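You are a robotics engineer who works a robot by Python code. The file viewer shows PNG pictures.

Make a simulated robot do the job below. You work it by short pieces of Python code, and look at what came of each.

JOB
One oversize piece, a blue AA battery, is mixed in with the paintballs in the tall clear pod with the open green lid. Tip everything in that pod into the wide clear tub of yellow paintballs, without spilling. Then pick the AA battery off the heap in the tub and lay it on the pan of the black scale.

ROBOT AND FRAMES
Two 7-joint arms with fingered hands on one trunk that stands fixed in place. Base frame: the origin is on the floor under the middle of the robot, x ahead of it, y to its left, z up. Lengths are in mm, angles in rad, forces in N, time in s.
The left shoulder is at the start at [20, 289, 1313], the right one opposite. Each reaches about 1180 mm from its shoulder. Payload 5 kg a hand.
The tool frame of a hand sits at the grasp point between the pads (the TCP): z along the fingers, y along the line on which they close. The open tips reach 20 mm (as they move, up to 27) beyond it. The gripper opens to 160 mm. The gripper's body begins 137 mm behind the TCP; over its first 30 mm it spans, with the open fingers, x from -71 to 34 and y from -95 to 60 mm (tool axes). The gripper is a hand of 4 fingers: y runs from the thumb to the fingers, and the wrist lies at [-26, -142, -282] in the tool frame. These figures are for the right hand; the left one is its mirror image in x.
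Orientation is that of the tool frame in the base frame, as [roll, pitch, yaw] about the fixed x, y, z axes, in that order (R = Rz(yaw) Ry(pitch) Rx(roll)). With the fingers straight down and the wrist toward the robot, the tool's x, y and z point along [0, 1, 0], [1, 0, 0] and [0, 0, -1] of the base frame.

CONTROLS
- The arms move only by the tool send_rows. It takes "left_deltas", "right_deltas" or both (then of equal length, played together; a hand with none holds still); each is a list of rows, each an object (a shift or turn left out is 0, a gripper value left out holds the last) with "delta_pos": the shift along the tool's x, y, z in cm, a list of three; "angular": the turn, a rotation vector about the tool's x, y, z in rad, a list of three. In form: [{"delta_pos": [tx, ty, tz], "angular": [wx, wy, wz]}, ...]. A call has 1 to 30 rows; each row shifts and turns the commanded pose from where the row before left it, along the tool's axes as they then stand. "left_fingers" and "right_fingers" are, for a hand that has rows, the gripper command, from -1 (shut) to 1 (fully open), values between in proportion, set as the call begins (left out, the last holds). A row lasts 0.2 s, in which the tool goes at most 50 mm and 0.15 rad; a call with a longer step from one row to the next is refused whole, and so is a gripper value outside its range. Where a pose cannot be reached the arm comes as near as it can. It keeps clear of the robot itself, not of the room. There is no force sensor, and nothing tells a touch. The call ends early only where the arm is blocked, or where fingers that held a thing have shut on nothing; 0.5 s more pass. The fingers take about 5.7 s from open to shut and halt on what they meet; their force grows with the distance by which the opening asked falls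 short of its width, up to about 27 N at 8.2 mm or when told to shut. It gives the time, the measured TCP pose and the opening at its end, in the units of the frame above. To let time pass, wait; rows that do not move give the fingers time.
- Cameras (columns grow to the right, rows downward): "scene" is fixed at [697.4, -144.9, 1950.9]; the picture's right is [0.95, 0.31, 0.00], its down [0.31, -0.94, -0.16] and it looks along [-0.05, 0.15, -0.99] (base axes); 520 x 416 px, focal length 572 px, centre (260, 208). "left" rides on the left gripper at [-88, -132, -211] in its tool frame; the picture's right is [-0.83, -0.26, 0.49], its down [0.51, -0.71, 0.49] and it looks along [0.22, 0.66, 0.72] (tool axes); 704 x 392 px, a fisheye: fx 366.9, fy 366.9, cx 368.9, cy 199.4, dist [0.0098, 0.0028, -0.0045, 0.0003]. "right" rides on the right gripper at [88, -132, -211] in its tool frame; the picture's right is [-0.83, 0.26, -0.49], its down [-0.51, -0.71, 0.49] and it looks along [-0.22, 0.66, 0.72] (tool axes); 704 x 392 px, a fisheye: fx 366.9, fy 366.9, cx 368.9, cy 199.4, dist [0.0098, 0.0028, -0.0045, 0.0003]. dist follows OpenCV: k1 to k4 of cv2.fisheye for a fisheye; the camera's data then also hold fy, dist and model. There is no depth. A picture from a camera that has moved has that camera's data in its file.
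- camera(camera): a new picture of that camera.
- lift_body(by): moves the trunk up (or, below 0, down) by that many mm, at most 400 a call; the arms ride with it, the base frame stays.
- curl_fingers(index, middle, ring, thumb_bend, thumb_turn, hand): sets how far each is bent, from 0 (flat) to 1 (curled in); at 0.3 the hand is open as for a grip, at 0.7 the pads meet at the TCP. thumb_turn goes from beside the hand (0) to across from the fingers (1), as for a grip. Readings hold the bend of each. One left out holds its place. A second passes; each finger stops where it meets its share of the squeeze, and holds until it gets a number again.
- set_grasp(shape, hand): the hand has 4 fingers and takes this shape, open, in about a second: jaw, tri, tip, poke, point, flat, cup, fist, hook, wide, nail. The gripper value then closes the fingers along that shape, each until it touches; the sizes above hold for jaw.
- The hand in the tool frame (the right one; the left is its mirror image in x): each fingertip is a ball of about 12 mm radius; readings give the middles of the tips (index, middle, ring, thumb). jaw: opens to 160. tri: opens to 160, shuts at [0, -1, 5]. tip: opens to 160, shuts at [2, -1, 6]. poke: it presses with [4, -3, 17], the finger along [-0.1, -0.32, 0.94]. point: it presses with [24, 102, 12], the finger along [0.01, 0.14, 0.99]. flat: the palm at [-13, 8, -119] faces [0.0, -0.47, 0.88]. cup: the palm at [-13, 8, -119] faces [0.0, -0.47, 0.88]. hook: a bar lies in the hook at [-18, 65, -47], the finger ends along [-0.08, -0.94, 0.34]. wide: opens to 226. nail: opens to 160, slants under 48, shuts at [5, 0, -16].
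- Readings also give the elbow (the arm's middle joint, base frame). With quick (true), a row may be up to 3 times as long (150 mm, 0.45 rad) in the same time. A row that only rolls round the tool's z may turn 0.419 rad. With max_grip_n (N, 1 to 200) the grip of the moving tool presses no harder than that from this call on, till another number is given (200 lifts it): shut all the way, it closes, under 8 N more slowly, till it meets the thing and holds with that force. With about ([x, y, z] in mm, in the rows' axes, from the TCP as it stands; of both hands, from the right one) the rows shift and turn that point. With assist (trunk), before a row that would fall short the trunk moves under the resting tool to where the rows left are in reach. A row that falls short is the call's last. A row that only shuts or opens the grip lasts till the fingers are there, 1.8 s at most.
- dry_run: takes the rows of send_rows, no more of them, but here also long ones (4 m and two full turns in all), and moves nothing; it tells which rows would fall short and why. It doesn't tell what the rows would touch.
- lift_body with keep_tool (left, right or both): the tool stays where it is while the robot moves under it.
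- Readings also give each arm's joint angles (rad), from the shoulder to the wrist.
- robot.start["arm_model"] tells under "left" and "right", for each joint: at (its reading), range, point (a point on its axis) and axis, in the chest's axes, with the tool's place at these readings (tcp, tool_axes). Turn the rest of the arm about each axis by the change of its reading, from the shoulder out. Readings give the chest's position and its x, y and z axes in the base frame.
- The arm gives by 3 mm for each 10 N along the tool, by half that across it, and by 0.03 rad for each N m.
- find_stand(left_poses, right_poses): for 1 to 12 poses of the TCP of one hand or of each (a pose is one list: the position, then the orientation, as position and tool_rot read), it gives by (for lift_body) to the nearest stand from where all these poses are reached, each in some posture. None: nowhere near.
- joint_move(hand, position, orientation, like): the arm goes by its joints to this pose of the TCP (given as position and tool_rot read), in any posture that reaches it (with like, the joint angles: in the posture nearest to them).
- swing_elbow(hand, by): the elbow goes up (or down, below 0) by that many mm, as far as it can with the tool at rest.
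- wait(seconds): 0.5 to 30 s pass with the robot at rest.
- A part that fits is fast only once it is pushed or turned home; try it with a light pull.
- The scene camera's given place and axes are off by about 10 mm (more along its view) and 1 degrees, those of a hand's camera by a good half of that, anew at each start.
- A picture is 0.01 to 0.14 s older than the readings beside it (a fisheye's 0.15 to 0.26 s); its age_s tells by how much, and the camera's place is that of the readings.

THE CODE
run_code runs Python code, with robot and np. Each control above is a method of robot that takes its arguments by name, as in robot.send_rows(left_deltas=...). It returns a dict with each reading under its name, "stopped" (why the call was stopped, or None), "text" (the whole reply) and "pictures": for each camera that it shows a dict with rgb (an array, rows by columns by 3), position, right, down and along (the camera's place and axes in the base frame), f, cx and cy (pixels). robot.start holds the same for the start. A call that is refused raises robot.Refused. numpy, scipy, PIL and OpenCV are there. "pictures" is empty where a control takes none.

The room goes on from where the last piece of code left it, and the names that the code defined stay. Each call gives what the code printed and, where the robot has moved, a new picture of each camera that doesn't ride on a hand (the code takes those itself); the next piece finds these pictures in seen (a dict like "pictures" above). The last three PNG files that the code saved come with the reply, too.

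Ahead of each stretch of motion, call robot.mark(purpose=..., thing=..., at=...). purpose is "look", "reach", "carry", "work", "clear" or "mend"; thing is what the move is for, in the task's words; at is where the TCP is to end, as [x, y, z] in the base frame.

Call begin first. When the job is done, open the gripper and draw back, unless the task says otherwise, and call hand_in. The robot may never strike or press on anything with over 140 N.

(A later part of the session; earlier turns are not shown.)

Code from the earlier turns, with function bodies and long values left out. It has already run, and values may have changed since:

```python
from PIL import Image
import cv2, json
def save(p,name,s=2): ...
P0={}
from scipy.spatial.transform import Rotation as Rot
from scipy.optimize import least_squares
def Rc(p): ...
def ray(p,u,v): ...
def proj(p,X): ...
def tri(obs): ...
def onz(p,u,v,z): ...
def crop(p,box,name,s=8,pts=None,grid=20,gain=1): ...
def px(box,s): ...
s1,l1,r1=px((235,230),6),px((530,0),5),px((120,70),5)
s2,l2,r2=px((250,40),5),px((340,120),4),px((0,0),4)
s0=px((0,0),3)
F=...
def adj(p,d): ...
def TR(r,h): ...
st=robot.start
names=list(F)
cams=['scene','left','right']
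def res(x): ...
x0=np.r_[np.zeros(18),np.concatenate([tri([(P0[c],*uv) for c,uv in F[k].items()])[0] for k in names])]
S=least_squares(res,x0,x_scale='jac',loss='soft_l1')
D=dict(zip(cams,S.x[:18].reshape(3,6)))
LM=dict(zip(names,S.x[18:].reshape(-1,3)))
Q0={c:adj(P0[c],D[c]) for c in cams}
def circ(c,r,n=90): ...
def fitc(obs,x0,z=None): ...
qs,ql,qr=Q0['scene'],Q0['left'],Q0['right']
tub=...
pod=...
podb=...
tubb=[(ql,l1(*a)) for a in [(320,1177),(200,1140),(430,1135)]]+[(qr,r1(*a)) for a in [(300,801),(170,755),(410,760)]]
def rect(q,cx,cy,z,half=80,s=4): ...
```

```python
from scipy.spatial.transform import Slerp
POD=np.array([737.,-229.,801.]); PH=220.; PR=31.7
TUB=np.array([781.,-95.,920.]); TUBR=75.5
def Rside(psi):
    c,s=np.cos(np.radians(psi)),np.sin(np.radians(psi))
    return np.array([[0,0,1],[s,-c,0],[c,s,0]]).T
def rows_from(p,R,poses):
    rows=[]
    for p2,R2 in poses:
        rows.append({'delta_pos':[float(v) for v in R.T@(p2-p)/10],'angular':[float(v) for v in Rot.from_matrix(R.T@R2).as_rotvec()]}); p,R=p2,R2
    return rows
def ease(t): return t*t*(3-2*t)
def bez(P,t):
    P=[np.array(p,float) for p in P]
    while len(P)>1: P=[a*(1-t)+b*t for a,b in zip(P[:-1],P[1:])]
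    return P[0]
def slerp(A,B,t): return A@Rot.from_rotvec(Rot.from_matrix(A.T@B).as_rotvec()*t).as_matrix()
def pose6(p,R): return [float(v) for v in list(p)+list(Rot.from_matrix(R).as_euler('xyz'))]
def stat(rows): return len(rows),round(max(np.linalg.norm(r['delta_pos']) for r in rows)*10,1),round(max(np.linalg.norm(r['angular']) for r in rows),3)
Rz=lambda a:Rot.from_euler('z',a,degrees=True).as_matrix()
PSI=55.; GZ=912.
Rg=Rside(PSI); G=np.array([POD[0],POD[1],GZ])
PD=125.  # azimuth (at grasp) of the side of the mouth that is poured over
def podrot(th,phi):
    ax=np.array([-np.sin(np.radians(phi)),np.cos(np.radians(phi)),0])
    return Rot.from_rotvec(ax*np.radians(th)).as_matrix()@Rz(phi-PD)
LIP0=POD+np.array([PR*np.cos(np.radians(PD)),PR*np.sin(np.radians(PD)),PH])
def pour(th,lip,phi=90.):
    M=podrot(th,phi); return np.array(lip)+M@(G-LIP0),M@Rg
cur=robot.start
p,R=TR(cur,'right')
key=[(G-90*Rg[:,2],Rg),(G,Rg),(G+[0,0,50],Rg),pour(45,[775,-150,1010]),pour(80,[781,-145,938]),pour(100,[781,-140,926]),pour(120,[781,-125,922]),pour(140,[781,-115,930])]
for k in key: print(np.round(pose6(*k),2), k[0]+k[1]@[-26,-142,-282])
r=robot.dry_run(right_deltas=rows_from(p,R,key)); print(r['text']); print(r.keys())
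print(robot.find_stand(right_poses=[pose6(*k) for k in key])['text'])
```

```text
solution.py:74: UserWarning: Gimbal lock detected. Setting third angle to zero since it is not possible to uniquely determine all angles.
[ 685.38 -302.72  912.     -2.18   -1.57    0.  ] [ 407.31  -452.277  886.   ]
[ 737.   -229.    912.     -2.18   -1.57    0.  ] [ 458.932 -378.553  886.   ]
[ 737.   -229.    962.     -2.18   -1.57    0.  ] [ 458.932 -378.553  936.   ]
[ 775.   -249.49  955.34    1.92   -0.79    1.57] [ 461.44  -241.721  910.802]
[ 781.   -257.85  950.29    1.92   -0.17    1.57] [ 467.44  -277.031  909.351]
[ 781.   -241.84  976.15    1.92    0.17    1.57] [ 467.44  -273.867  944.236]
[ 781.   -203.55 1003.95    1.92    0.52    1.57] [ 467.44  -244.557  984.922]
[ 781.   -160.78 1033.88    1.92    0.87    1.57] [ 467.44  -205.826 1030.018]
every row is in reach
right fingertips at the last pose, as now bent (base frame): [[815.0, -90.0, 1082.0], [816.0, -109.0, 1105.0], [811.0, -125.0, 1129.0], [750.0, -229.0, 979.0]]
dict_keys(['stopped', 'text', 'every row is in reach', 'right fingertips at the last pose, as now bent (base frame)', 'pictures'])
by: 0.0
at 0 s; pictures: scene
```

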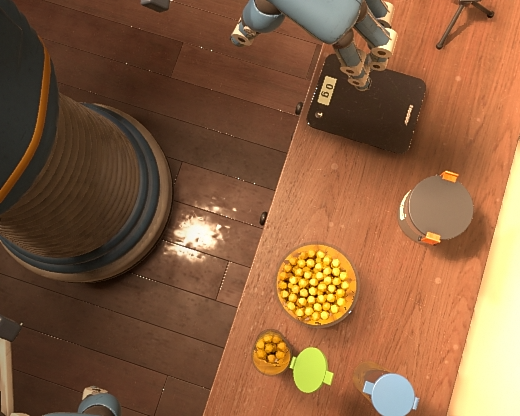

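```python
import warnings; warnings.filterwarnings('ignore')
def go(h,poses,dry=False,**kw):
    global cur
    p,R=TR(cur,h); rows=rows_from(p,R,poses); print('rows',stat(rows))
    if dry: print(robot.dry_run(**{h+'_deltas':rows})['text']); return
    if 'fingers' in kw: kw[h+'_fingers']=kw.pop('fingers')
    r=robot.send_rows(**{h+'_deltas':rows},**kw); cur={**cur,**r}
    p,R=TR(cur,h)
    print('stopped',r['stopped'],'t',r['clock'],'pos',p,'err',p-poses[-1][0],Rot.from_matrix(poses[-1][1].T@R).as_rotvec(),'w',r[h+'_width'],'\nq',r[h+'_joint angles'],'elbow',r[h+'_elbow'],'\ntips',r[h+'_fingertips'],r[h+'_bend'])
    return r
def cam(c):
    return adj(robot.camera(camera=c)['pictures'][c],D[c])
p,R=TR(cur,'right')
pre=G-65*Rg[:,2]
N=18
path=[(bez([p,p+[10,-10,-120],pre-70*Rg[:,2],pre],ease(t)*.6+t*.4),slerp(R,Rg,.5*min(1,t/.9)+.5*ease(min(1,t/.9)))) for t in np.arange(1,N+1)/N]
go('right',path,dry=True)
robot.mark(purpose='reach',thing='tall clear pod with the open green lid',at=list(map(float,G)))
go('right',path,fingers=0.45)
qr=cam('right'); ql=cam('left'); qs=cam('scene')
podpts=np.vstack([circ(POD+[0,0,z],PR) for z in (0,GZ-801,PH)]+[circ(TUB,TUBR)])
crop(qr,(0,0,704,392),'a.png',2,podpts,grid=0,gain=1.5)
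crop(ql,(500,0,704,300),'b.png',4,podpts,grid=0,gain=1.5)
```

```text
rows (18, np.float64(24.7), np.float64(0.128))
every row is in reach
right fingertips at the last pose, as now bent (base frame): [[776.0, -331.0, 926.0], [777.0, -330.0, 896.0], [775.0, -336.0, 867.0], [624.0, -227.0, 914.0]]
rows (18, np.float64(24.7), np.float64(0.128))
stopped None t 5.0 pos [ 699.9 -283.1  913.7] err [ 0.182 -0.855  1.7  ] [-0.001 -0.004 -0.005] w 116.8 
q [1.426, 0.897, 0.637, 1.787, -1.093, 1.211, 1.072] elbow [306.1, -626.0, 1240.1] 
tips [[10.5, 69.7, 7.5], [-18.2, 70.0, 6.5], [-47.4, 70.6, 0.4], [-0.2, -71.8, 5.0]] [0.41, 0.41, 0.41, 0.41, 0.99]
at 5 s; pictures: scene, a.png, b.png
```

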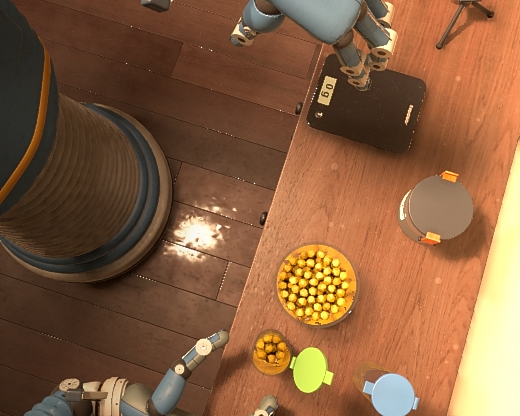

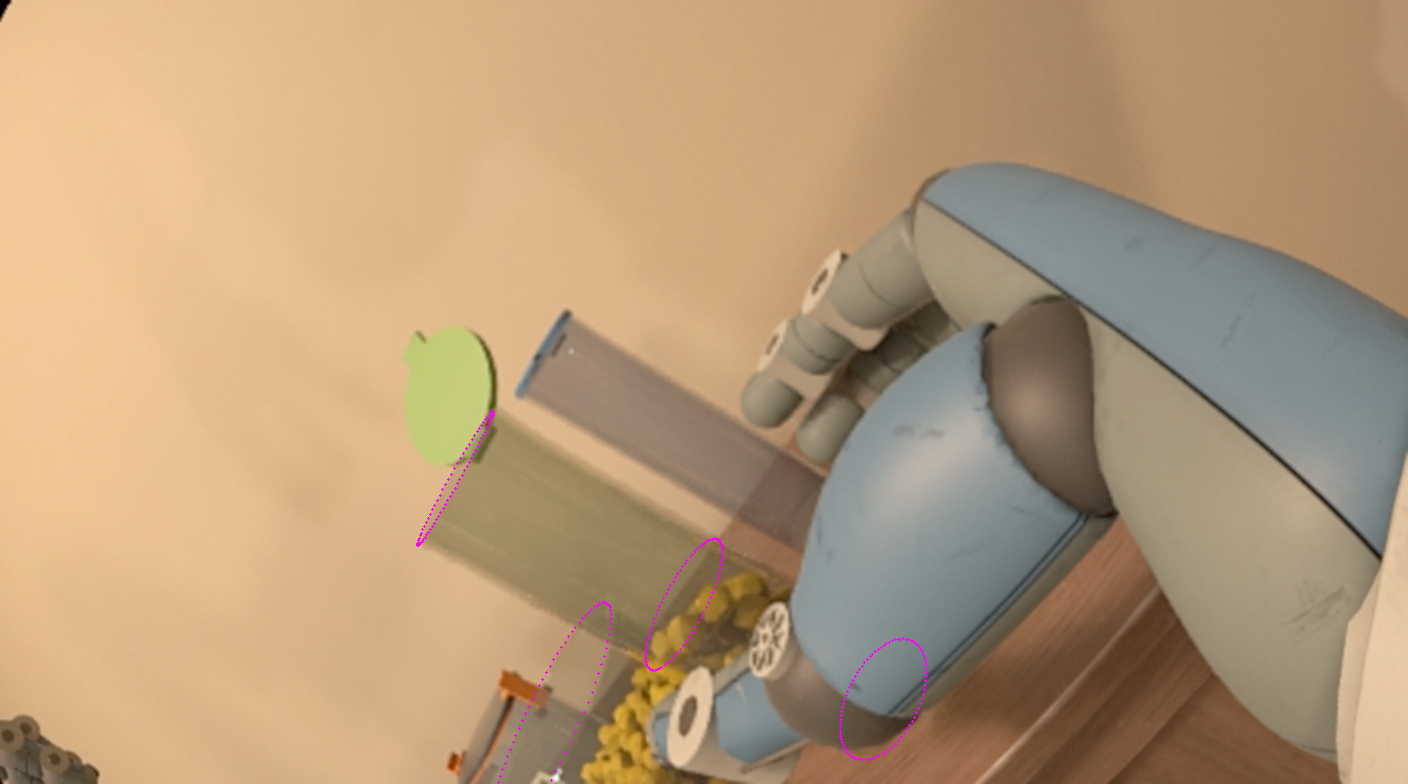

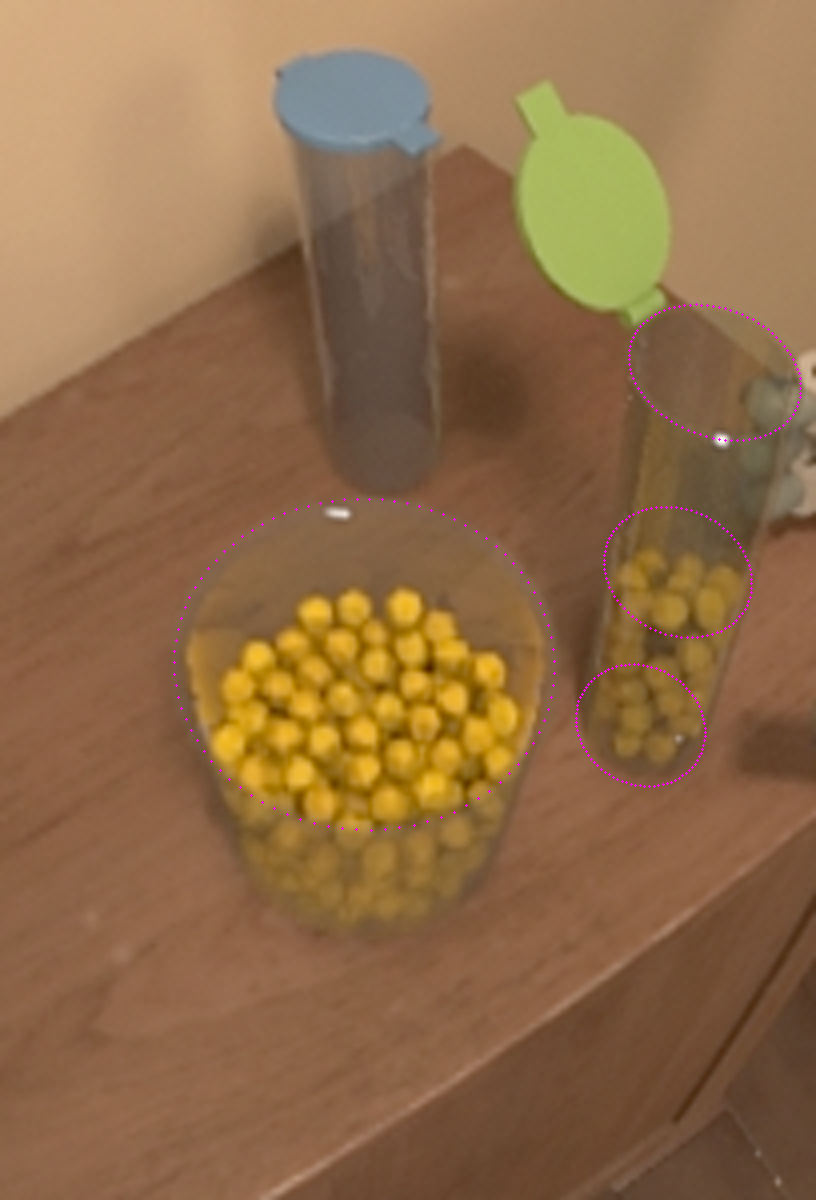

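```python
def line(p,R,p2,R2,N,e=ease): return [(p+(p2-p)*e(t),slerp(R,R2,e(t))) for t in np.arange(1,N+1)/N]
p,R=TR(cur,'right')
G2=G+3*Rg[:,2]+0.8*Rg[:,1]
go('right',line(p,R,G2,Rg,6),fingers=0.1)
r=robot.send_rows(right_deltas=[{}],right_fingers=-1,max_grip_n=22); cur={**cur,**r}; print(r['text'])
qr=cam('right'); ql=cam('left'); qs=cam('scene')
crop(qr,(0,0,704,392),'a.png',2,podpts,grid=0,gain=1.5)
crop(ql,(500,0,704,300),'b.png',4,podpts,grid=0,gain=1.5)
crop(qs,(160,230,400,416),'c.png',5,podpts,grid=0)
```

```text
rows (6, np.float64(16.5), np.float64(0.001))
stopped None t 6.6 pos [ 737.7 -225.3  913.5] err [-1.676  1.701  1.5  ] [0.002 0.011 0.005] w 88.2 
q [1.401, 0.771, 0.696, 1.73, -0.988, 1.21, 1.044] elbow [348.4, -582.8, 1229.0] 
tips [[10.2, 55.4, 6.7], [-18.7, 56.2, 6.0], [-47.7, 57.3, -0.3], [0.1, -57.8, 5.3]] [0.48, 0.48, 0.48, 0.48, 1.0]
clock: 8.6
left_position: [642.9, 194.2, 1192.1]
left_tool_rot: [-3.141, -0.001, 1.571]
left_width: 159.8
left_shape: jaw
left_bend: [0.3, 0.3, 0.3, 0.3, 0.97]
left_fingertips: [[-10.6, 90.8, 6.0], [19.6, 91.3, 5.9], [48.1, 92.6, 0.6], [-0.3, -92.3, 2.6]]
left_joint angles: [2.889, -0.14, 0.068, 2.056, 0.182, -0.178, -0.028]
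left_elbow: [163.2, 223.8, 1734.2]
right_position: [737.8, -225.5, 913.8]
right_tool_rot: [-0.404, -1.559, -1.776]
right_width: 53.0
right_shape: jaw
right_bend: [0.58, 0.58, 0.57, 0.57, 1.0]
right_fingertips: [[10.0, 35.7, 6.3], [-19.1, 37.2, 6.0], [-48.1, 38.2, 0.2], [1.5, -43.0, 4.6]]
right_joint angles: [1.403, 0.773, 0.696, 1.73, -0.988, 1.21, 1.042]
right_elbow: [345.2, -584.3, 1227.6]
right joints allow a turn about the tool's z of: [3.84, -4.712]
trunk travel left (down, up): [-314.0, 376.0]
chest position: [8.7, -2.7, 1310.9]
chest axes: [[1.0, 0.0001, -0.0068], [0.0, 1.0, 0.0018], [0.0068, -0.0018, 1.0]]
at 10 s; pictures: scene, a.png, b.png, c.png
```

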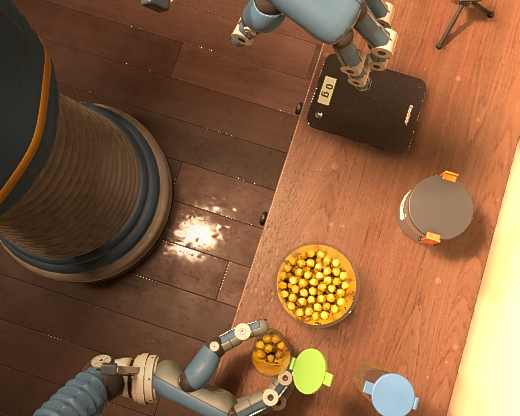

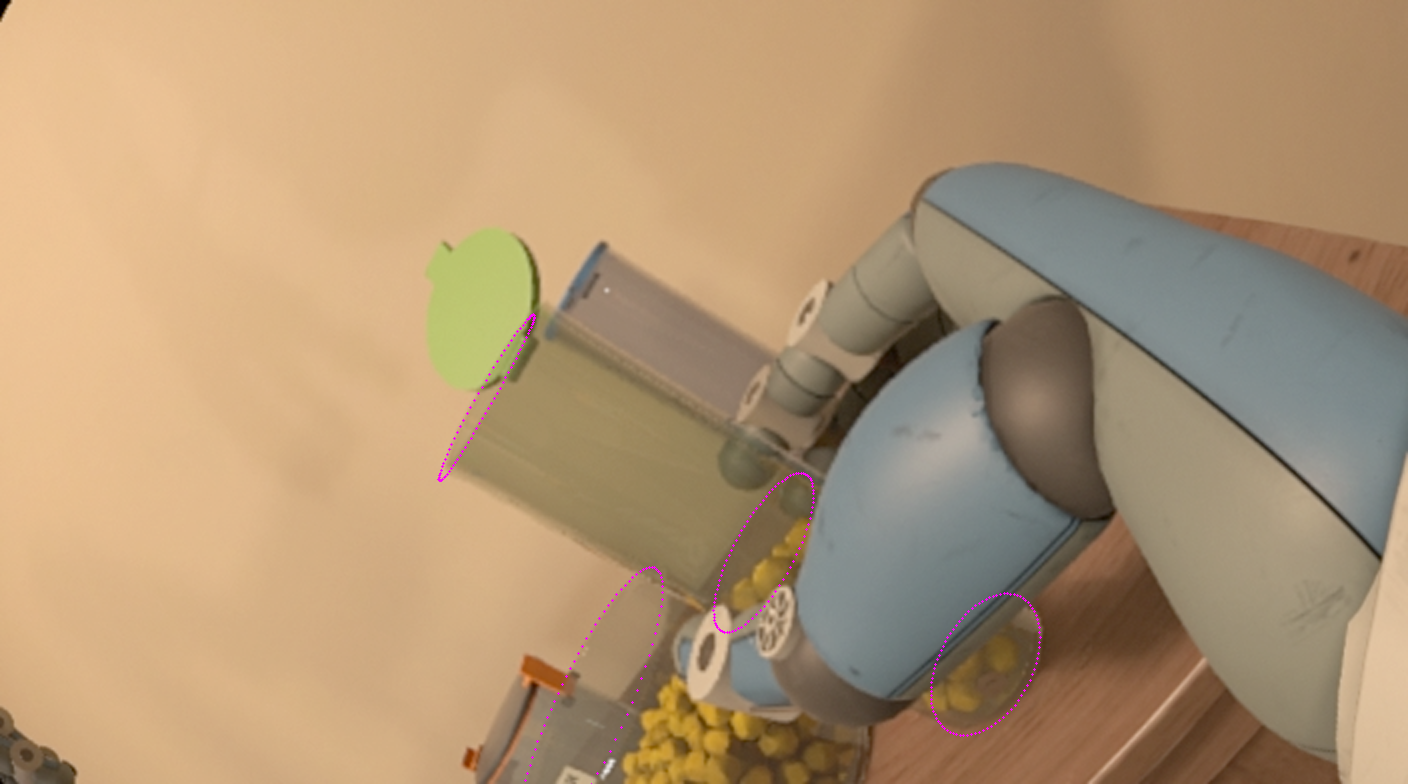

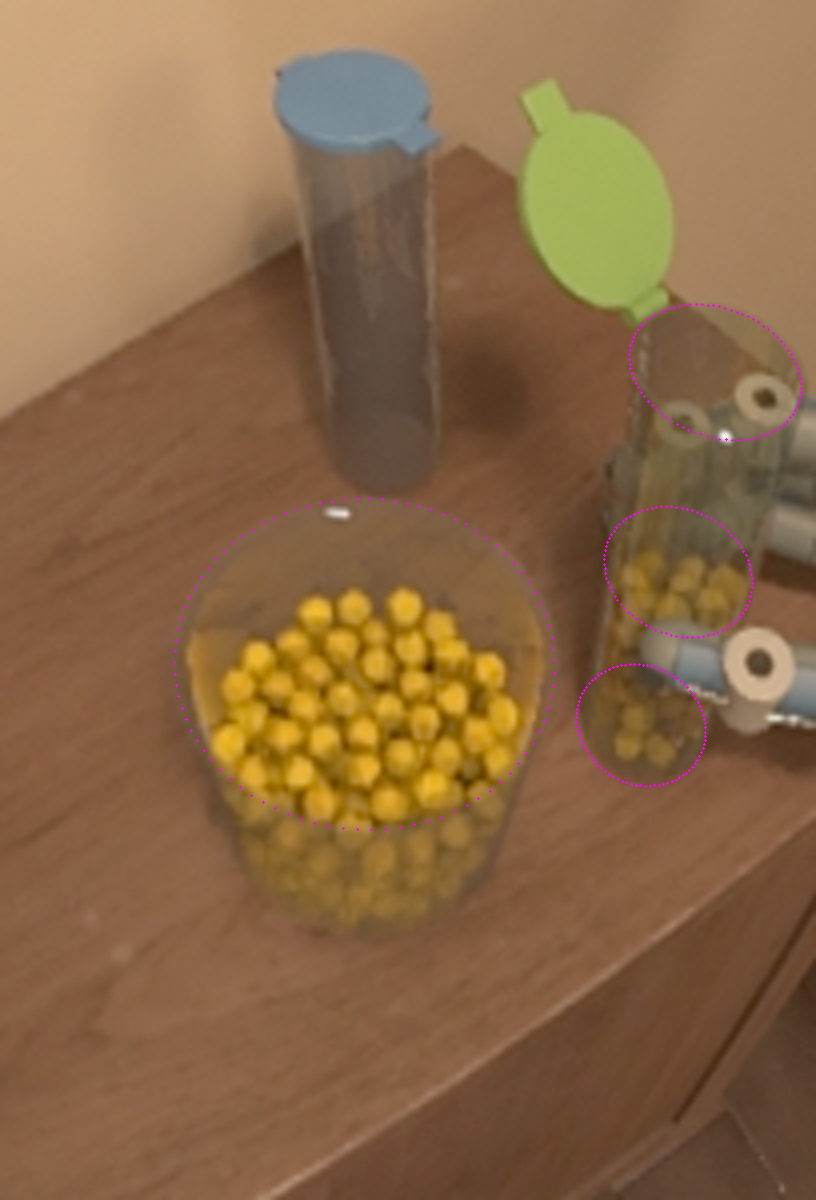

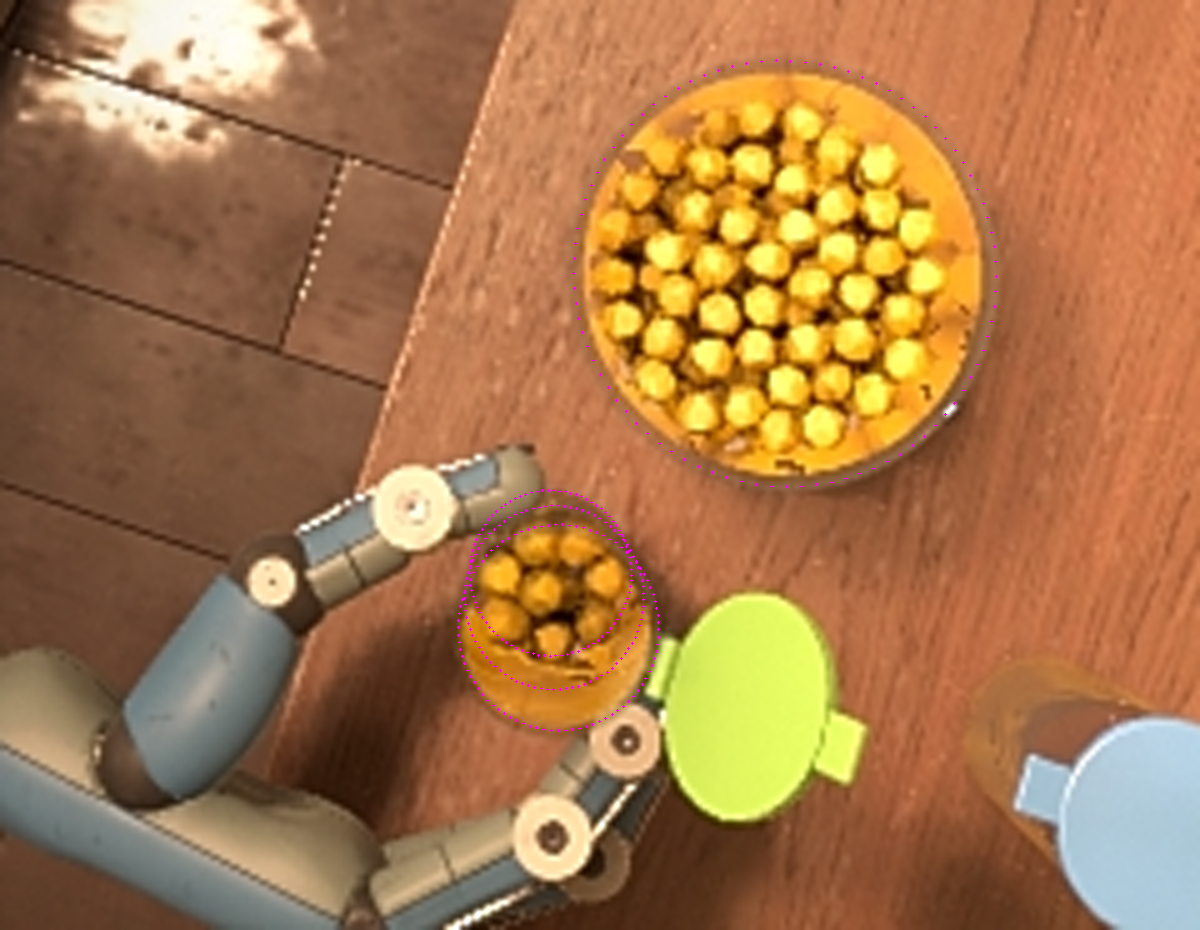

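```python
from scipy.interpolate import PchipInterpolator as PC
Gp,GR=TR(cur,'right'); qr_grip=qr
MOUTH=np.array([737.5,-231,1021.5]); BASE=np.array([738.5,-230,801.])
LIP0=MOUTH+PR*np.array([np.cos(np.radians(PD)),np.sin(np.radians(PD)),0])
def pour(th,lip,phi=90.):
    M=podrot(th,phi); return np.array(lip)+M@(Gp-LIP0),M@GR
t=np.linspace(0,2*np.pi,40)
lidd=np.array([.672,0,.741]); lidc=MOUTH+[62,-1,27.5]
lid=np.vstack([lidc+33.5*(np.outer(np.cos(t),lidd)+np.outer(np.sin(t),[0,1,0])),MOUTH+[92,7,63],MOUTH+[92,-10,63]])
body=np.vstack([circ(BASE+(MOUTH-BASE)*s,29.5+2.2*s,40) for s in np.linspace(0,1,45)])
toT=lambda X:(X-Gp)@GR
bodyT,lidT=toT(body),toT(lid); showT=toT(np.vstack([circ(MOUTH,PR),circ(BASE,29.5),lid]))
rim=circ(TUB,TUBR,200); blue=np.vstack([circ([935,-229,z],34,30) for z in range(801,1030,10)])
from scipy.spatial import cKDTree
tubw=np.vstack([circ([781,-95,801+119*s],63+12.5*s,200) for s in np.linspace(0,1,40)])
kt,kb=cKDTree(tubw),cKDTree(blue)
def clear(p,R):
    B=p+bodyT@R.T; L=p+lidT@R.T; T=p+np.array(cur['right_fingertips'])@R.T
    return np.round([kt.query(B)[0].min(),kt.query(L)[0].min(),kt.query(T)[0].min()-13,kb.query(np.vstack([B,L,T]))[0].min(),B[:,2].min()-801],1)
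pe,Re=pour(62,[781,-143,958]); print(pe)
N=20; path=[]
for t in np.arange(1,N+1)/N:
    s=ease(max(0,(t-.1)/.9))
    pos=np.r_[Gp[:2]+(pe-Gp)[:2]*s,Gp[2]+(pe[2]-Gp[2])*ease(min(1,t/.3))+14*np.sin(np.pi*t)**2]
    path.append((pos,podrot(62*s,PD+(90-PD)*s)@GR))
for k in path: print(k[0],clear(*k))
go('right',path,dry=True)
assert min(clear(*k)[:4].min() for k in path)>12
robot.mark(purpose='carry',thing='tall clear pod with the open green lid',at=list(map(float,pe)))
go('right',path)
def look(g=1.5):
    global qr,ql,qs
    qr=cam('right'); ql=cam('left'); qs=cam('scene')
    p,R=TR(cur,'right'); pts=np.vstack([p+showT@R.T,circ(TUB,TUBR)])
    crop(qr,(0,0,704,392),'a.png',2,pts,grid=0,gain=g)
    crop(ql,(500,40,704,270),'b.png',4,pts,grid=0,gain=g)
    crop(qs,(200,220,420,416),'c.png',5,pts,grid=0)
look()
```

```text
[ 784.4   -250.941  931.601]
[ 737.8   -225.5    915.461] [ 36.1 118.   38.8  96.1   1.7]
[ 737.8   -225.5    919.752] [ 36.1 122.   38.7  98.6   6. ]
[ 738.216 -225.727  925.586] [ 36.3 127.5  38.9 102.9  11.5]
[ 739.398 -226.372  931.823] [ 36.8 133.2  39.  108.7  17.2]
[ 741.252 -227.385  937.283] [ 37.9 138.1  38.7 114.8  21.8]
[ 743.681 -228.711  940.764] [ 39.5 140.8  37.6 119.6  24.6]
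[ 746.59  -230.299  942.716] [ 41.2 141.5  35.8 116.   26.1]
[ 749.882 -232.096  944.264] [ 43.4 141.   33.9 112.1  27.9]
[ 753.461 -234.05   945.259] [ 45.2 139.3  32.1 109.   29.8]
[ 757.233 -236.109  945.601] [ 46.7 136.1  30.8 107.7  32. ]
[ 761.1   -238.221  945.259] [ 47.1 131.5  30.3 107.   34.5]
[ 764.968 -240.332  944.264] [ 46.4 125.6  30.9 105.8  37.2]
[ 768.739 -242.391  942.716] [ 44.2 118.7  32.7 103.9  40.1]
[ 772.319 -244.345  940.764] [ 40.8 111.1  35.4 101.3  43.1]
[ 775.611 -246.143  938.601] [ 36.6 103.   38.4  98.4  46.1]
[ 778.519 -247.731  936.438] [32.1 95.2 41.5 95.6 48.9]
[ 780.949 -249.057  934.487] [27.8 88.2 44.3 93.  51.4]
[ 782.802 -250.069  932.938] [24.3 82.6 46.6 90.9 53.4]
[ 783.985 -250.715  931.944] [22.1 79.  48.1 89.4 54.8]
[ 784.4   -250.941  931.601] [21.2 77.7 48.6 88.8 55.3]
rows (20, np.float64(6.4), np.float64(0.103))
every row is in reach
right fingertips at the last pose, as now bent (base frame): [[803.0, -258.0, 963.0], [803.0, -284.0, 951.0], [798.0, -311.0, 940.0], [774.0, -232.0, 894.0]]
rows (20, np.float64(6.4), np.float64(0.103))
stopped None t 17.8 pos [ 784.5 -252.7  930.1] err [ 0.1   -1.759 -1.501] [ 0.002  0.    -0.005] w 51.8 
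q [1.405, 0.539, 0.693, 1.717, -0.585, 1.792, -0.182] elbow [406.0, -497.9, 1221.0] 
tips [[10.0, 35.7, 6.3], [-19.9, 36.4, 5.5], [-48.1, 38.2, 0.2], [0.4, -42.8, 5.2]] [0.58, 0.58, 0.57, 0.57, 1.0]
at 19 s; pictures: scene, a.png, b.png, c.png
```

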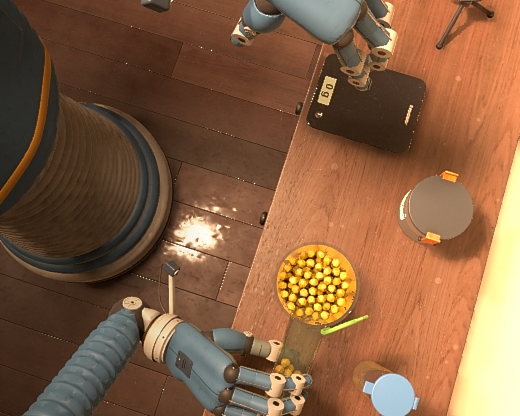

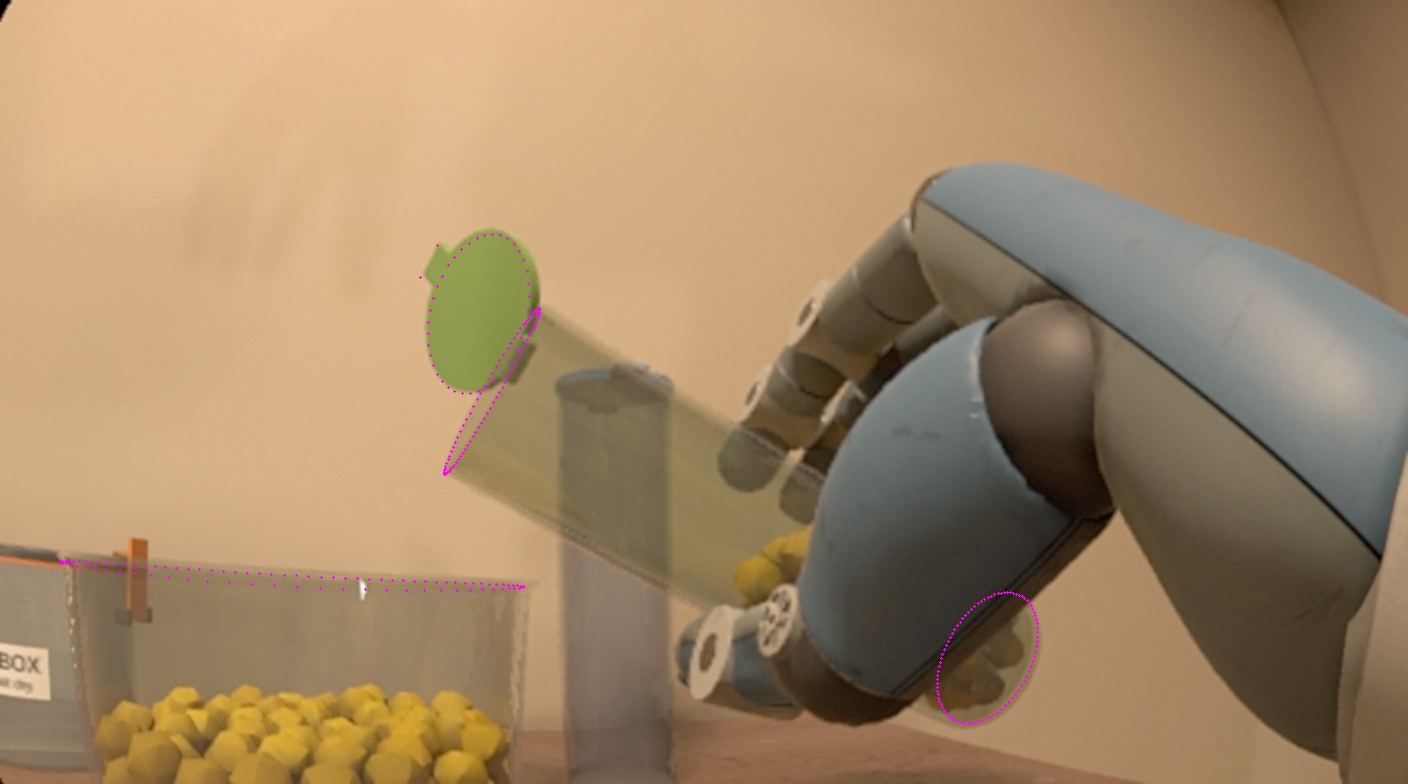

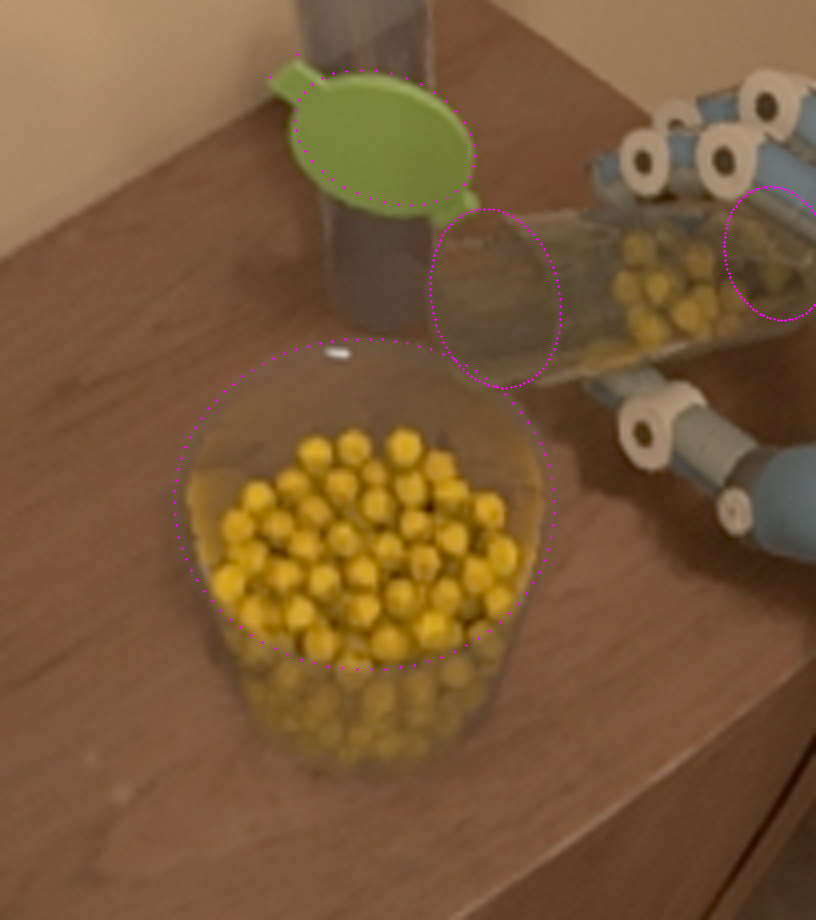

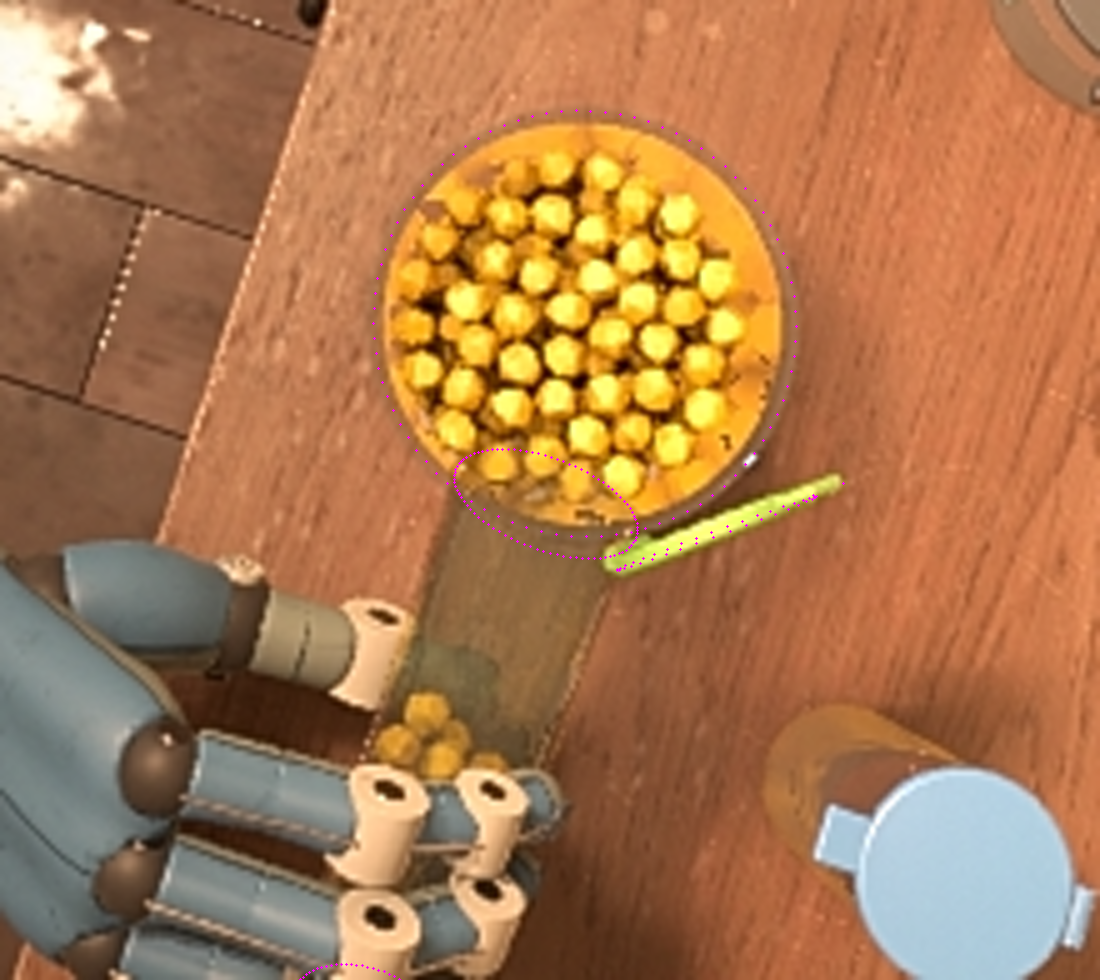

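```python
lipf=PC([62,75,90,100,110,120,135,150],[[781,-143,958],[781,-140,941],[781,-138,930],[781,-136,924],[781,-134,920],[781,-130,918],[781,-122,920],[781,-116,926]])
for th in range(62,151,8): print(th,clear(*pour(th,lipf(th))))
go('right',[pour(th,lipf(th)) for th in range(66,151,4)],dry=True)
ths=PC([0,2,7,12,28],[62,65,80,87,101])(np.arange(1,29))
path=[pour(th,lipf(th)) for th in ths]
robot.mark(purpose='work',thing='tip the pod into the wide clear tub of yellow paintballs',at=list(map(float,pour(130,lipf(130))[0])))
go('right',path); look()
```

```text
62 [21.2 77.7 49.6 88.8 55.3]
70 [15.4 67.  55.4 88.9 72. ]
78 [12.  58.9 59.4 88.8 93.5]
86 [ 11.   52.3  61.6  88.9 118.2]
94 [ 10.4  45.1  61.7  88.9 126.5]
102 [ 10.8  37.3  60.8  88.9 122.1]
110 [ 12.9  29.5  59.9  89.  119.1]
118 [ 17.3  21.5  58.4  89.  117.2]
126 [ 24.8  14.9  58.6  89.2 117.5]
134 [ 33.6   9.1  61.8  92.9 118.9]
142 [ 42.3   4.5  68.8 100.1 121.2]
150 [ 48.2   2.6  79.2 110.5 125. ]
rows (22, np.float64(10.0), np.float64(0.07))
every row is in reach
right fingertips at the last pose, as now bent (base frame): [[803.0, -112.0, 1040.0], [804.0, -126.0, 1066.0], [798.0, -138.0, 1093.0], [775.0, -181.0, 1012.0]]
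rows (28, np.float64(3.4), np.float64(0.061))
stopped None t 28.4 pos [ 785.5 -235.   973.2] err [1.1   1.305 2.263] [-0.001 -0.007  0.   ] w 51.3 
q [1.635, 0.443, 0.466, 1.84, -0.564, 1.794, -0.74] elbow [430.7, -466.1, 1310.8] 
tips [[11.3, 36.1, 6.3], [-18.5, 36.3, 6.4], [-48.1, 38.2, 0.2], [0.4, -42.8, 5.2]] [0.58, 0.58, 0.58, 0.57, 1.0]
at 30 s; pictures: scene, a.png, b.png, c.png
```

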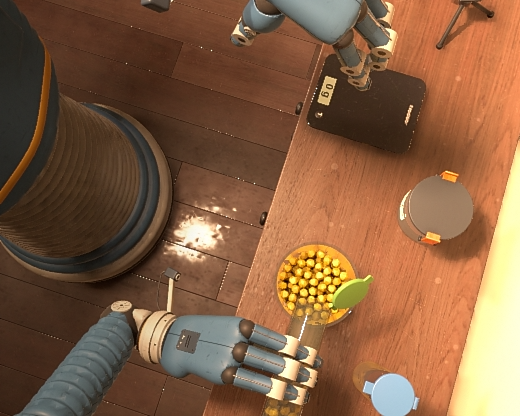

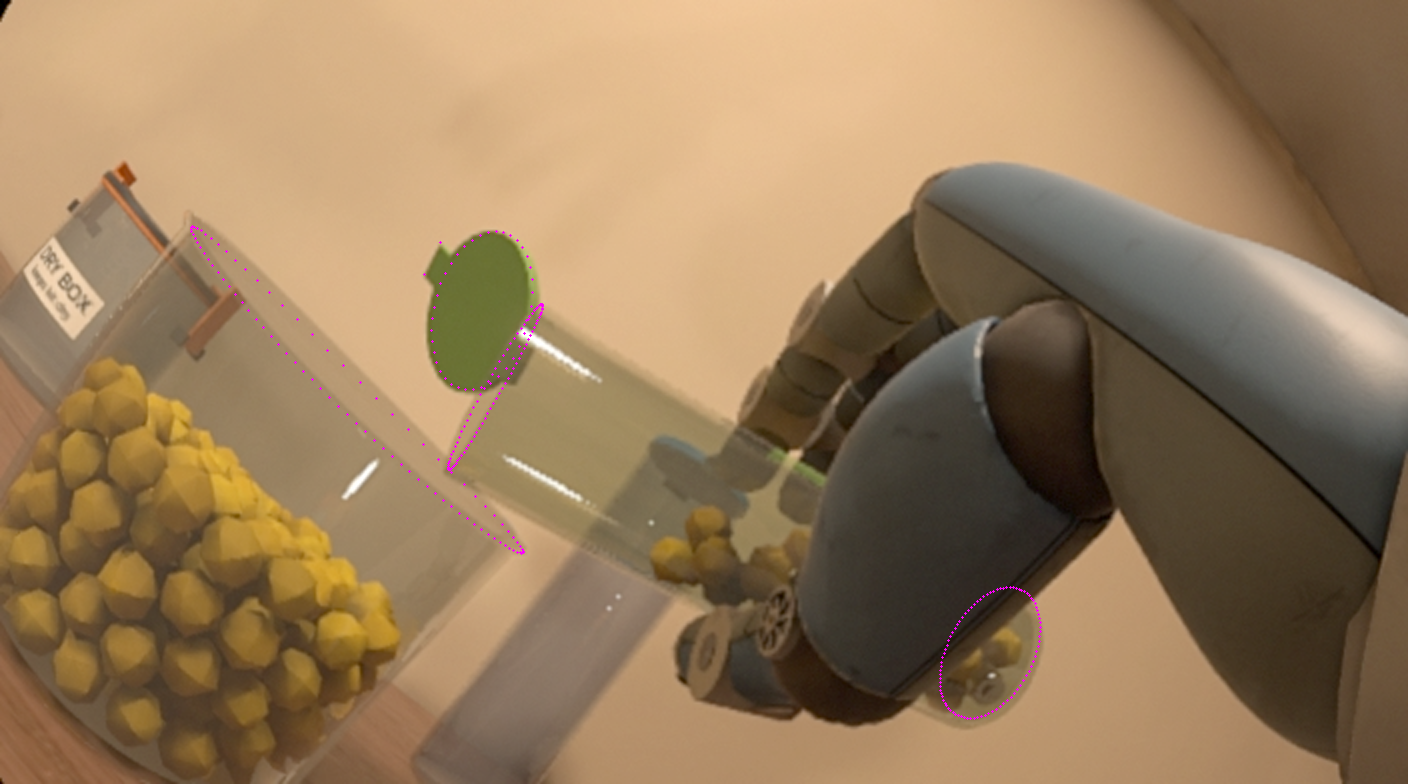

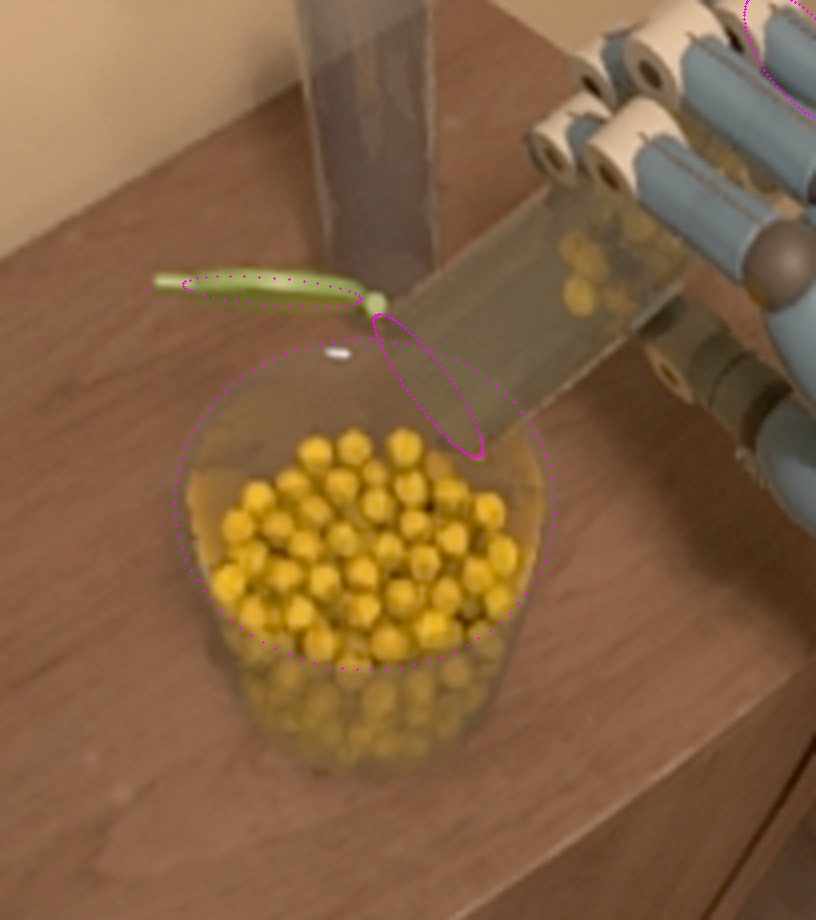

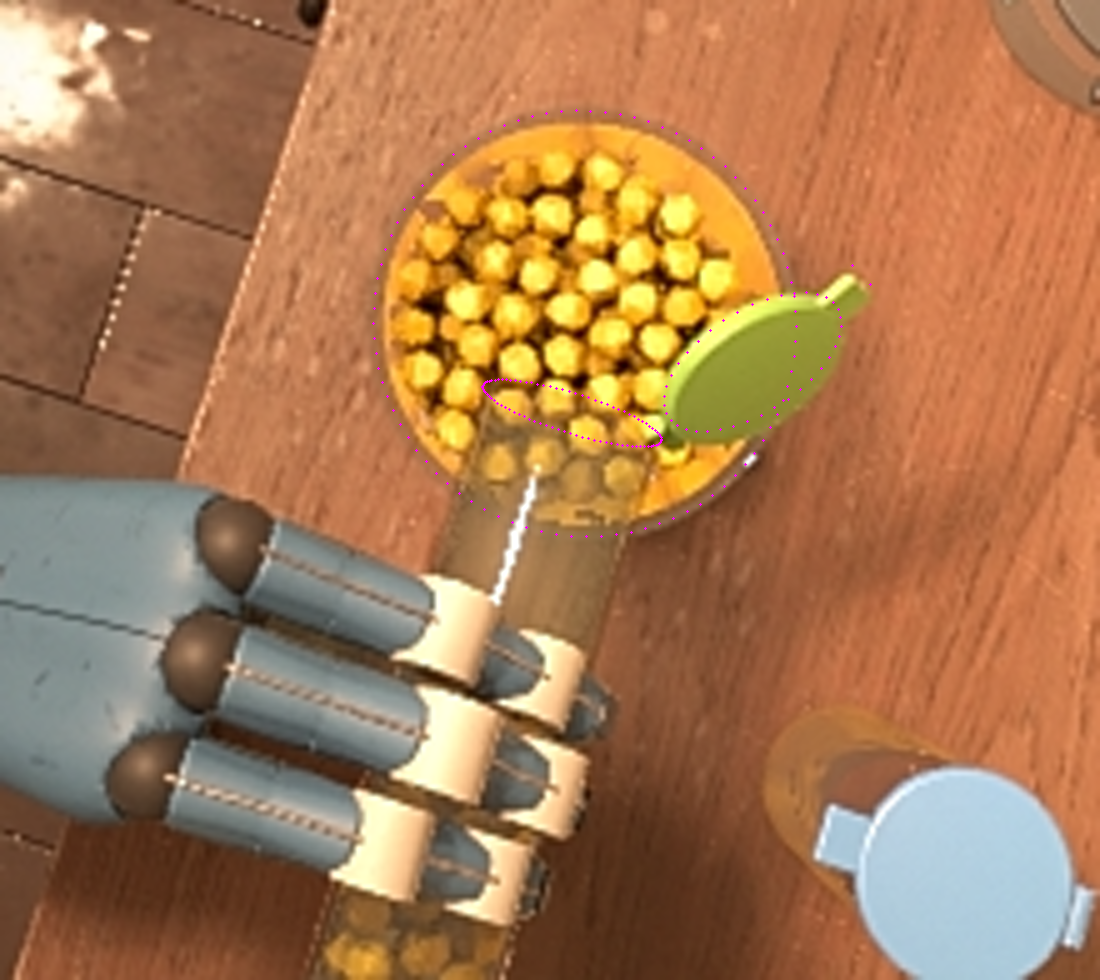

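```python
lipf=PC([90,100,110,120,135,150],[[781,-138,930],[781,-136,924],[780,-135,921],[780,-132,920],[780,-124,924],[780,-116,934]])
ths=np.linspace(101,115,21)[1:]
path=[pour(th,lipf(th)) for th in ths]
go('right',path); look()
```

```text
rows (20, np.float64(1.8), np.float64(0.012))
stopped None t 37.4 pos [ 783.3 -220.5  990.2] err [-0.1   -0.673 -0.431] [ 0.005  0.002 -0.   ] w 51.4 
q [1.726, 0.379, 0.396, 1.899, -0.522, 1.772, -0.93] elbow [440.0, -443.3, 1348.2] 
tips [[11.3, 36.1, 6.3], [-19.1, 36.7, 6.2], [-48.1, 38.2, 0.2], [0.4, -42.8, 5.2]] [0.58, 0.58, 0.57, 0.57, 1.0]
at 39 s; pictures: scene, a.png, b.png, c.png
```

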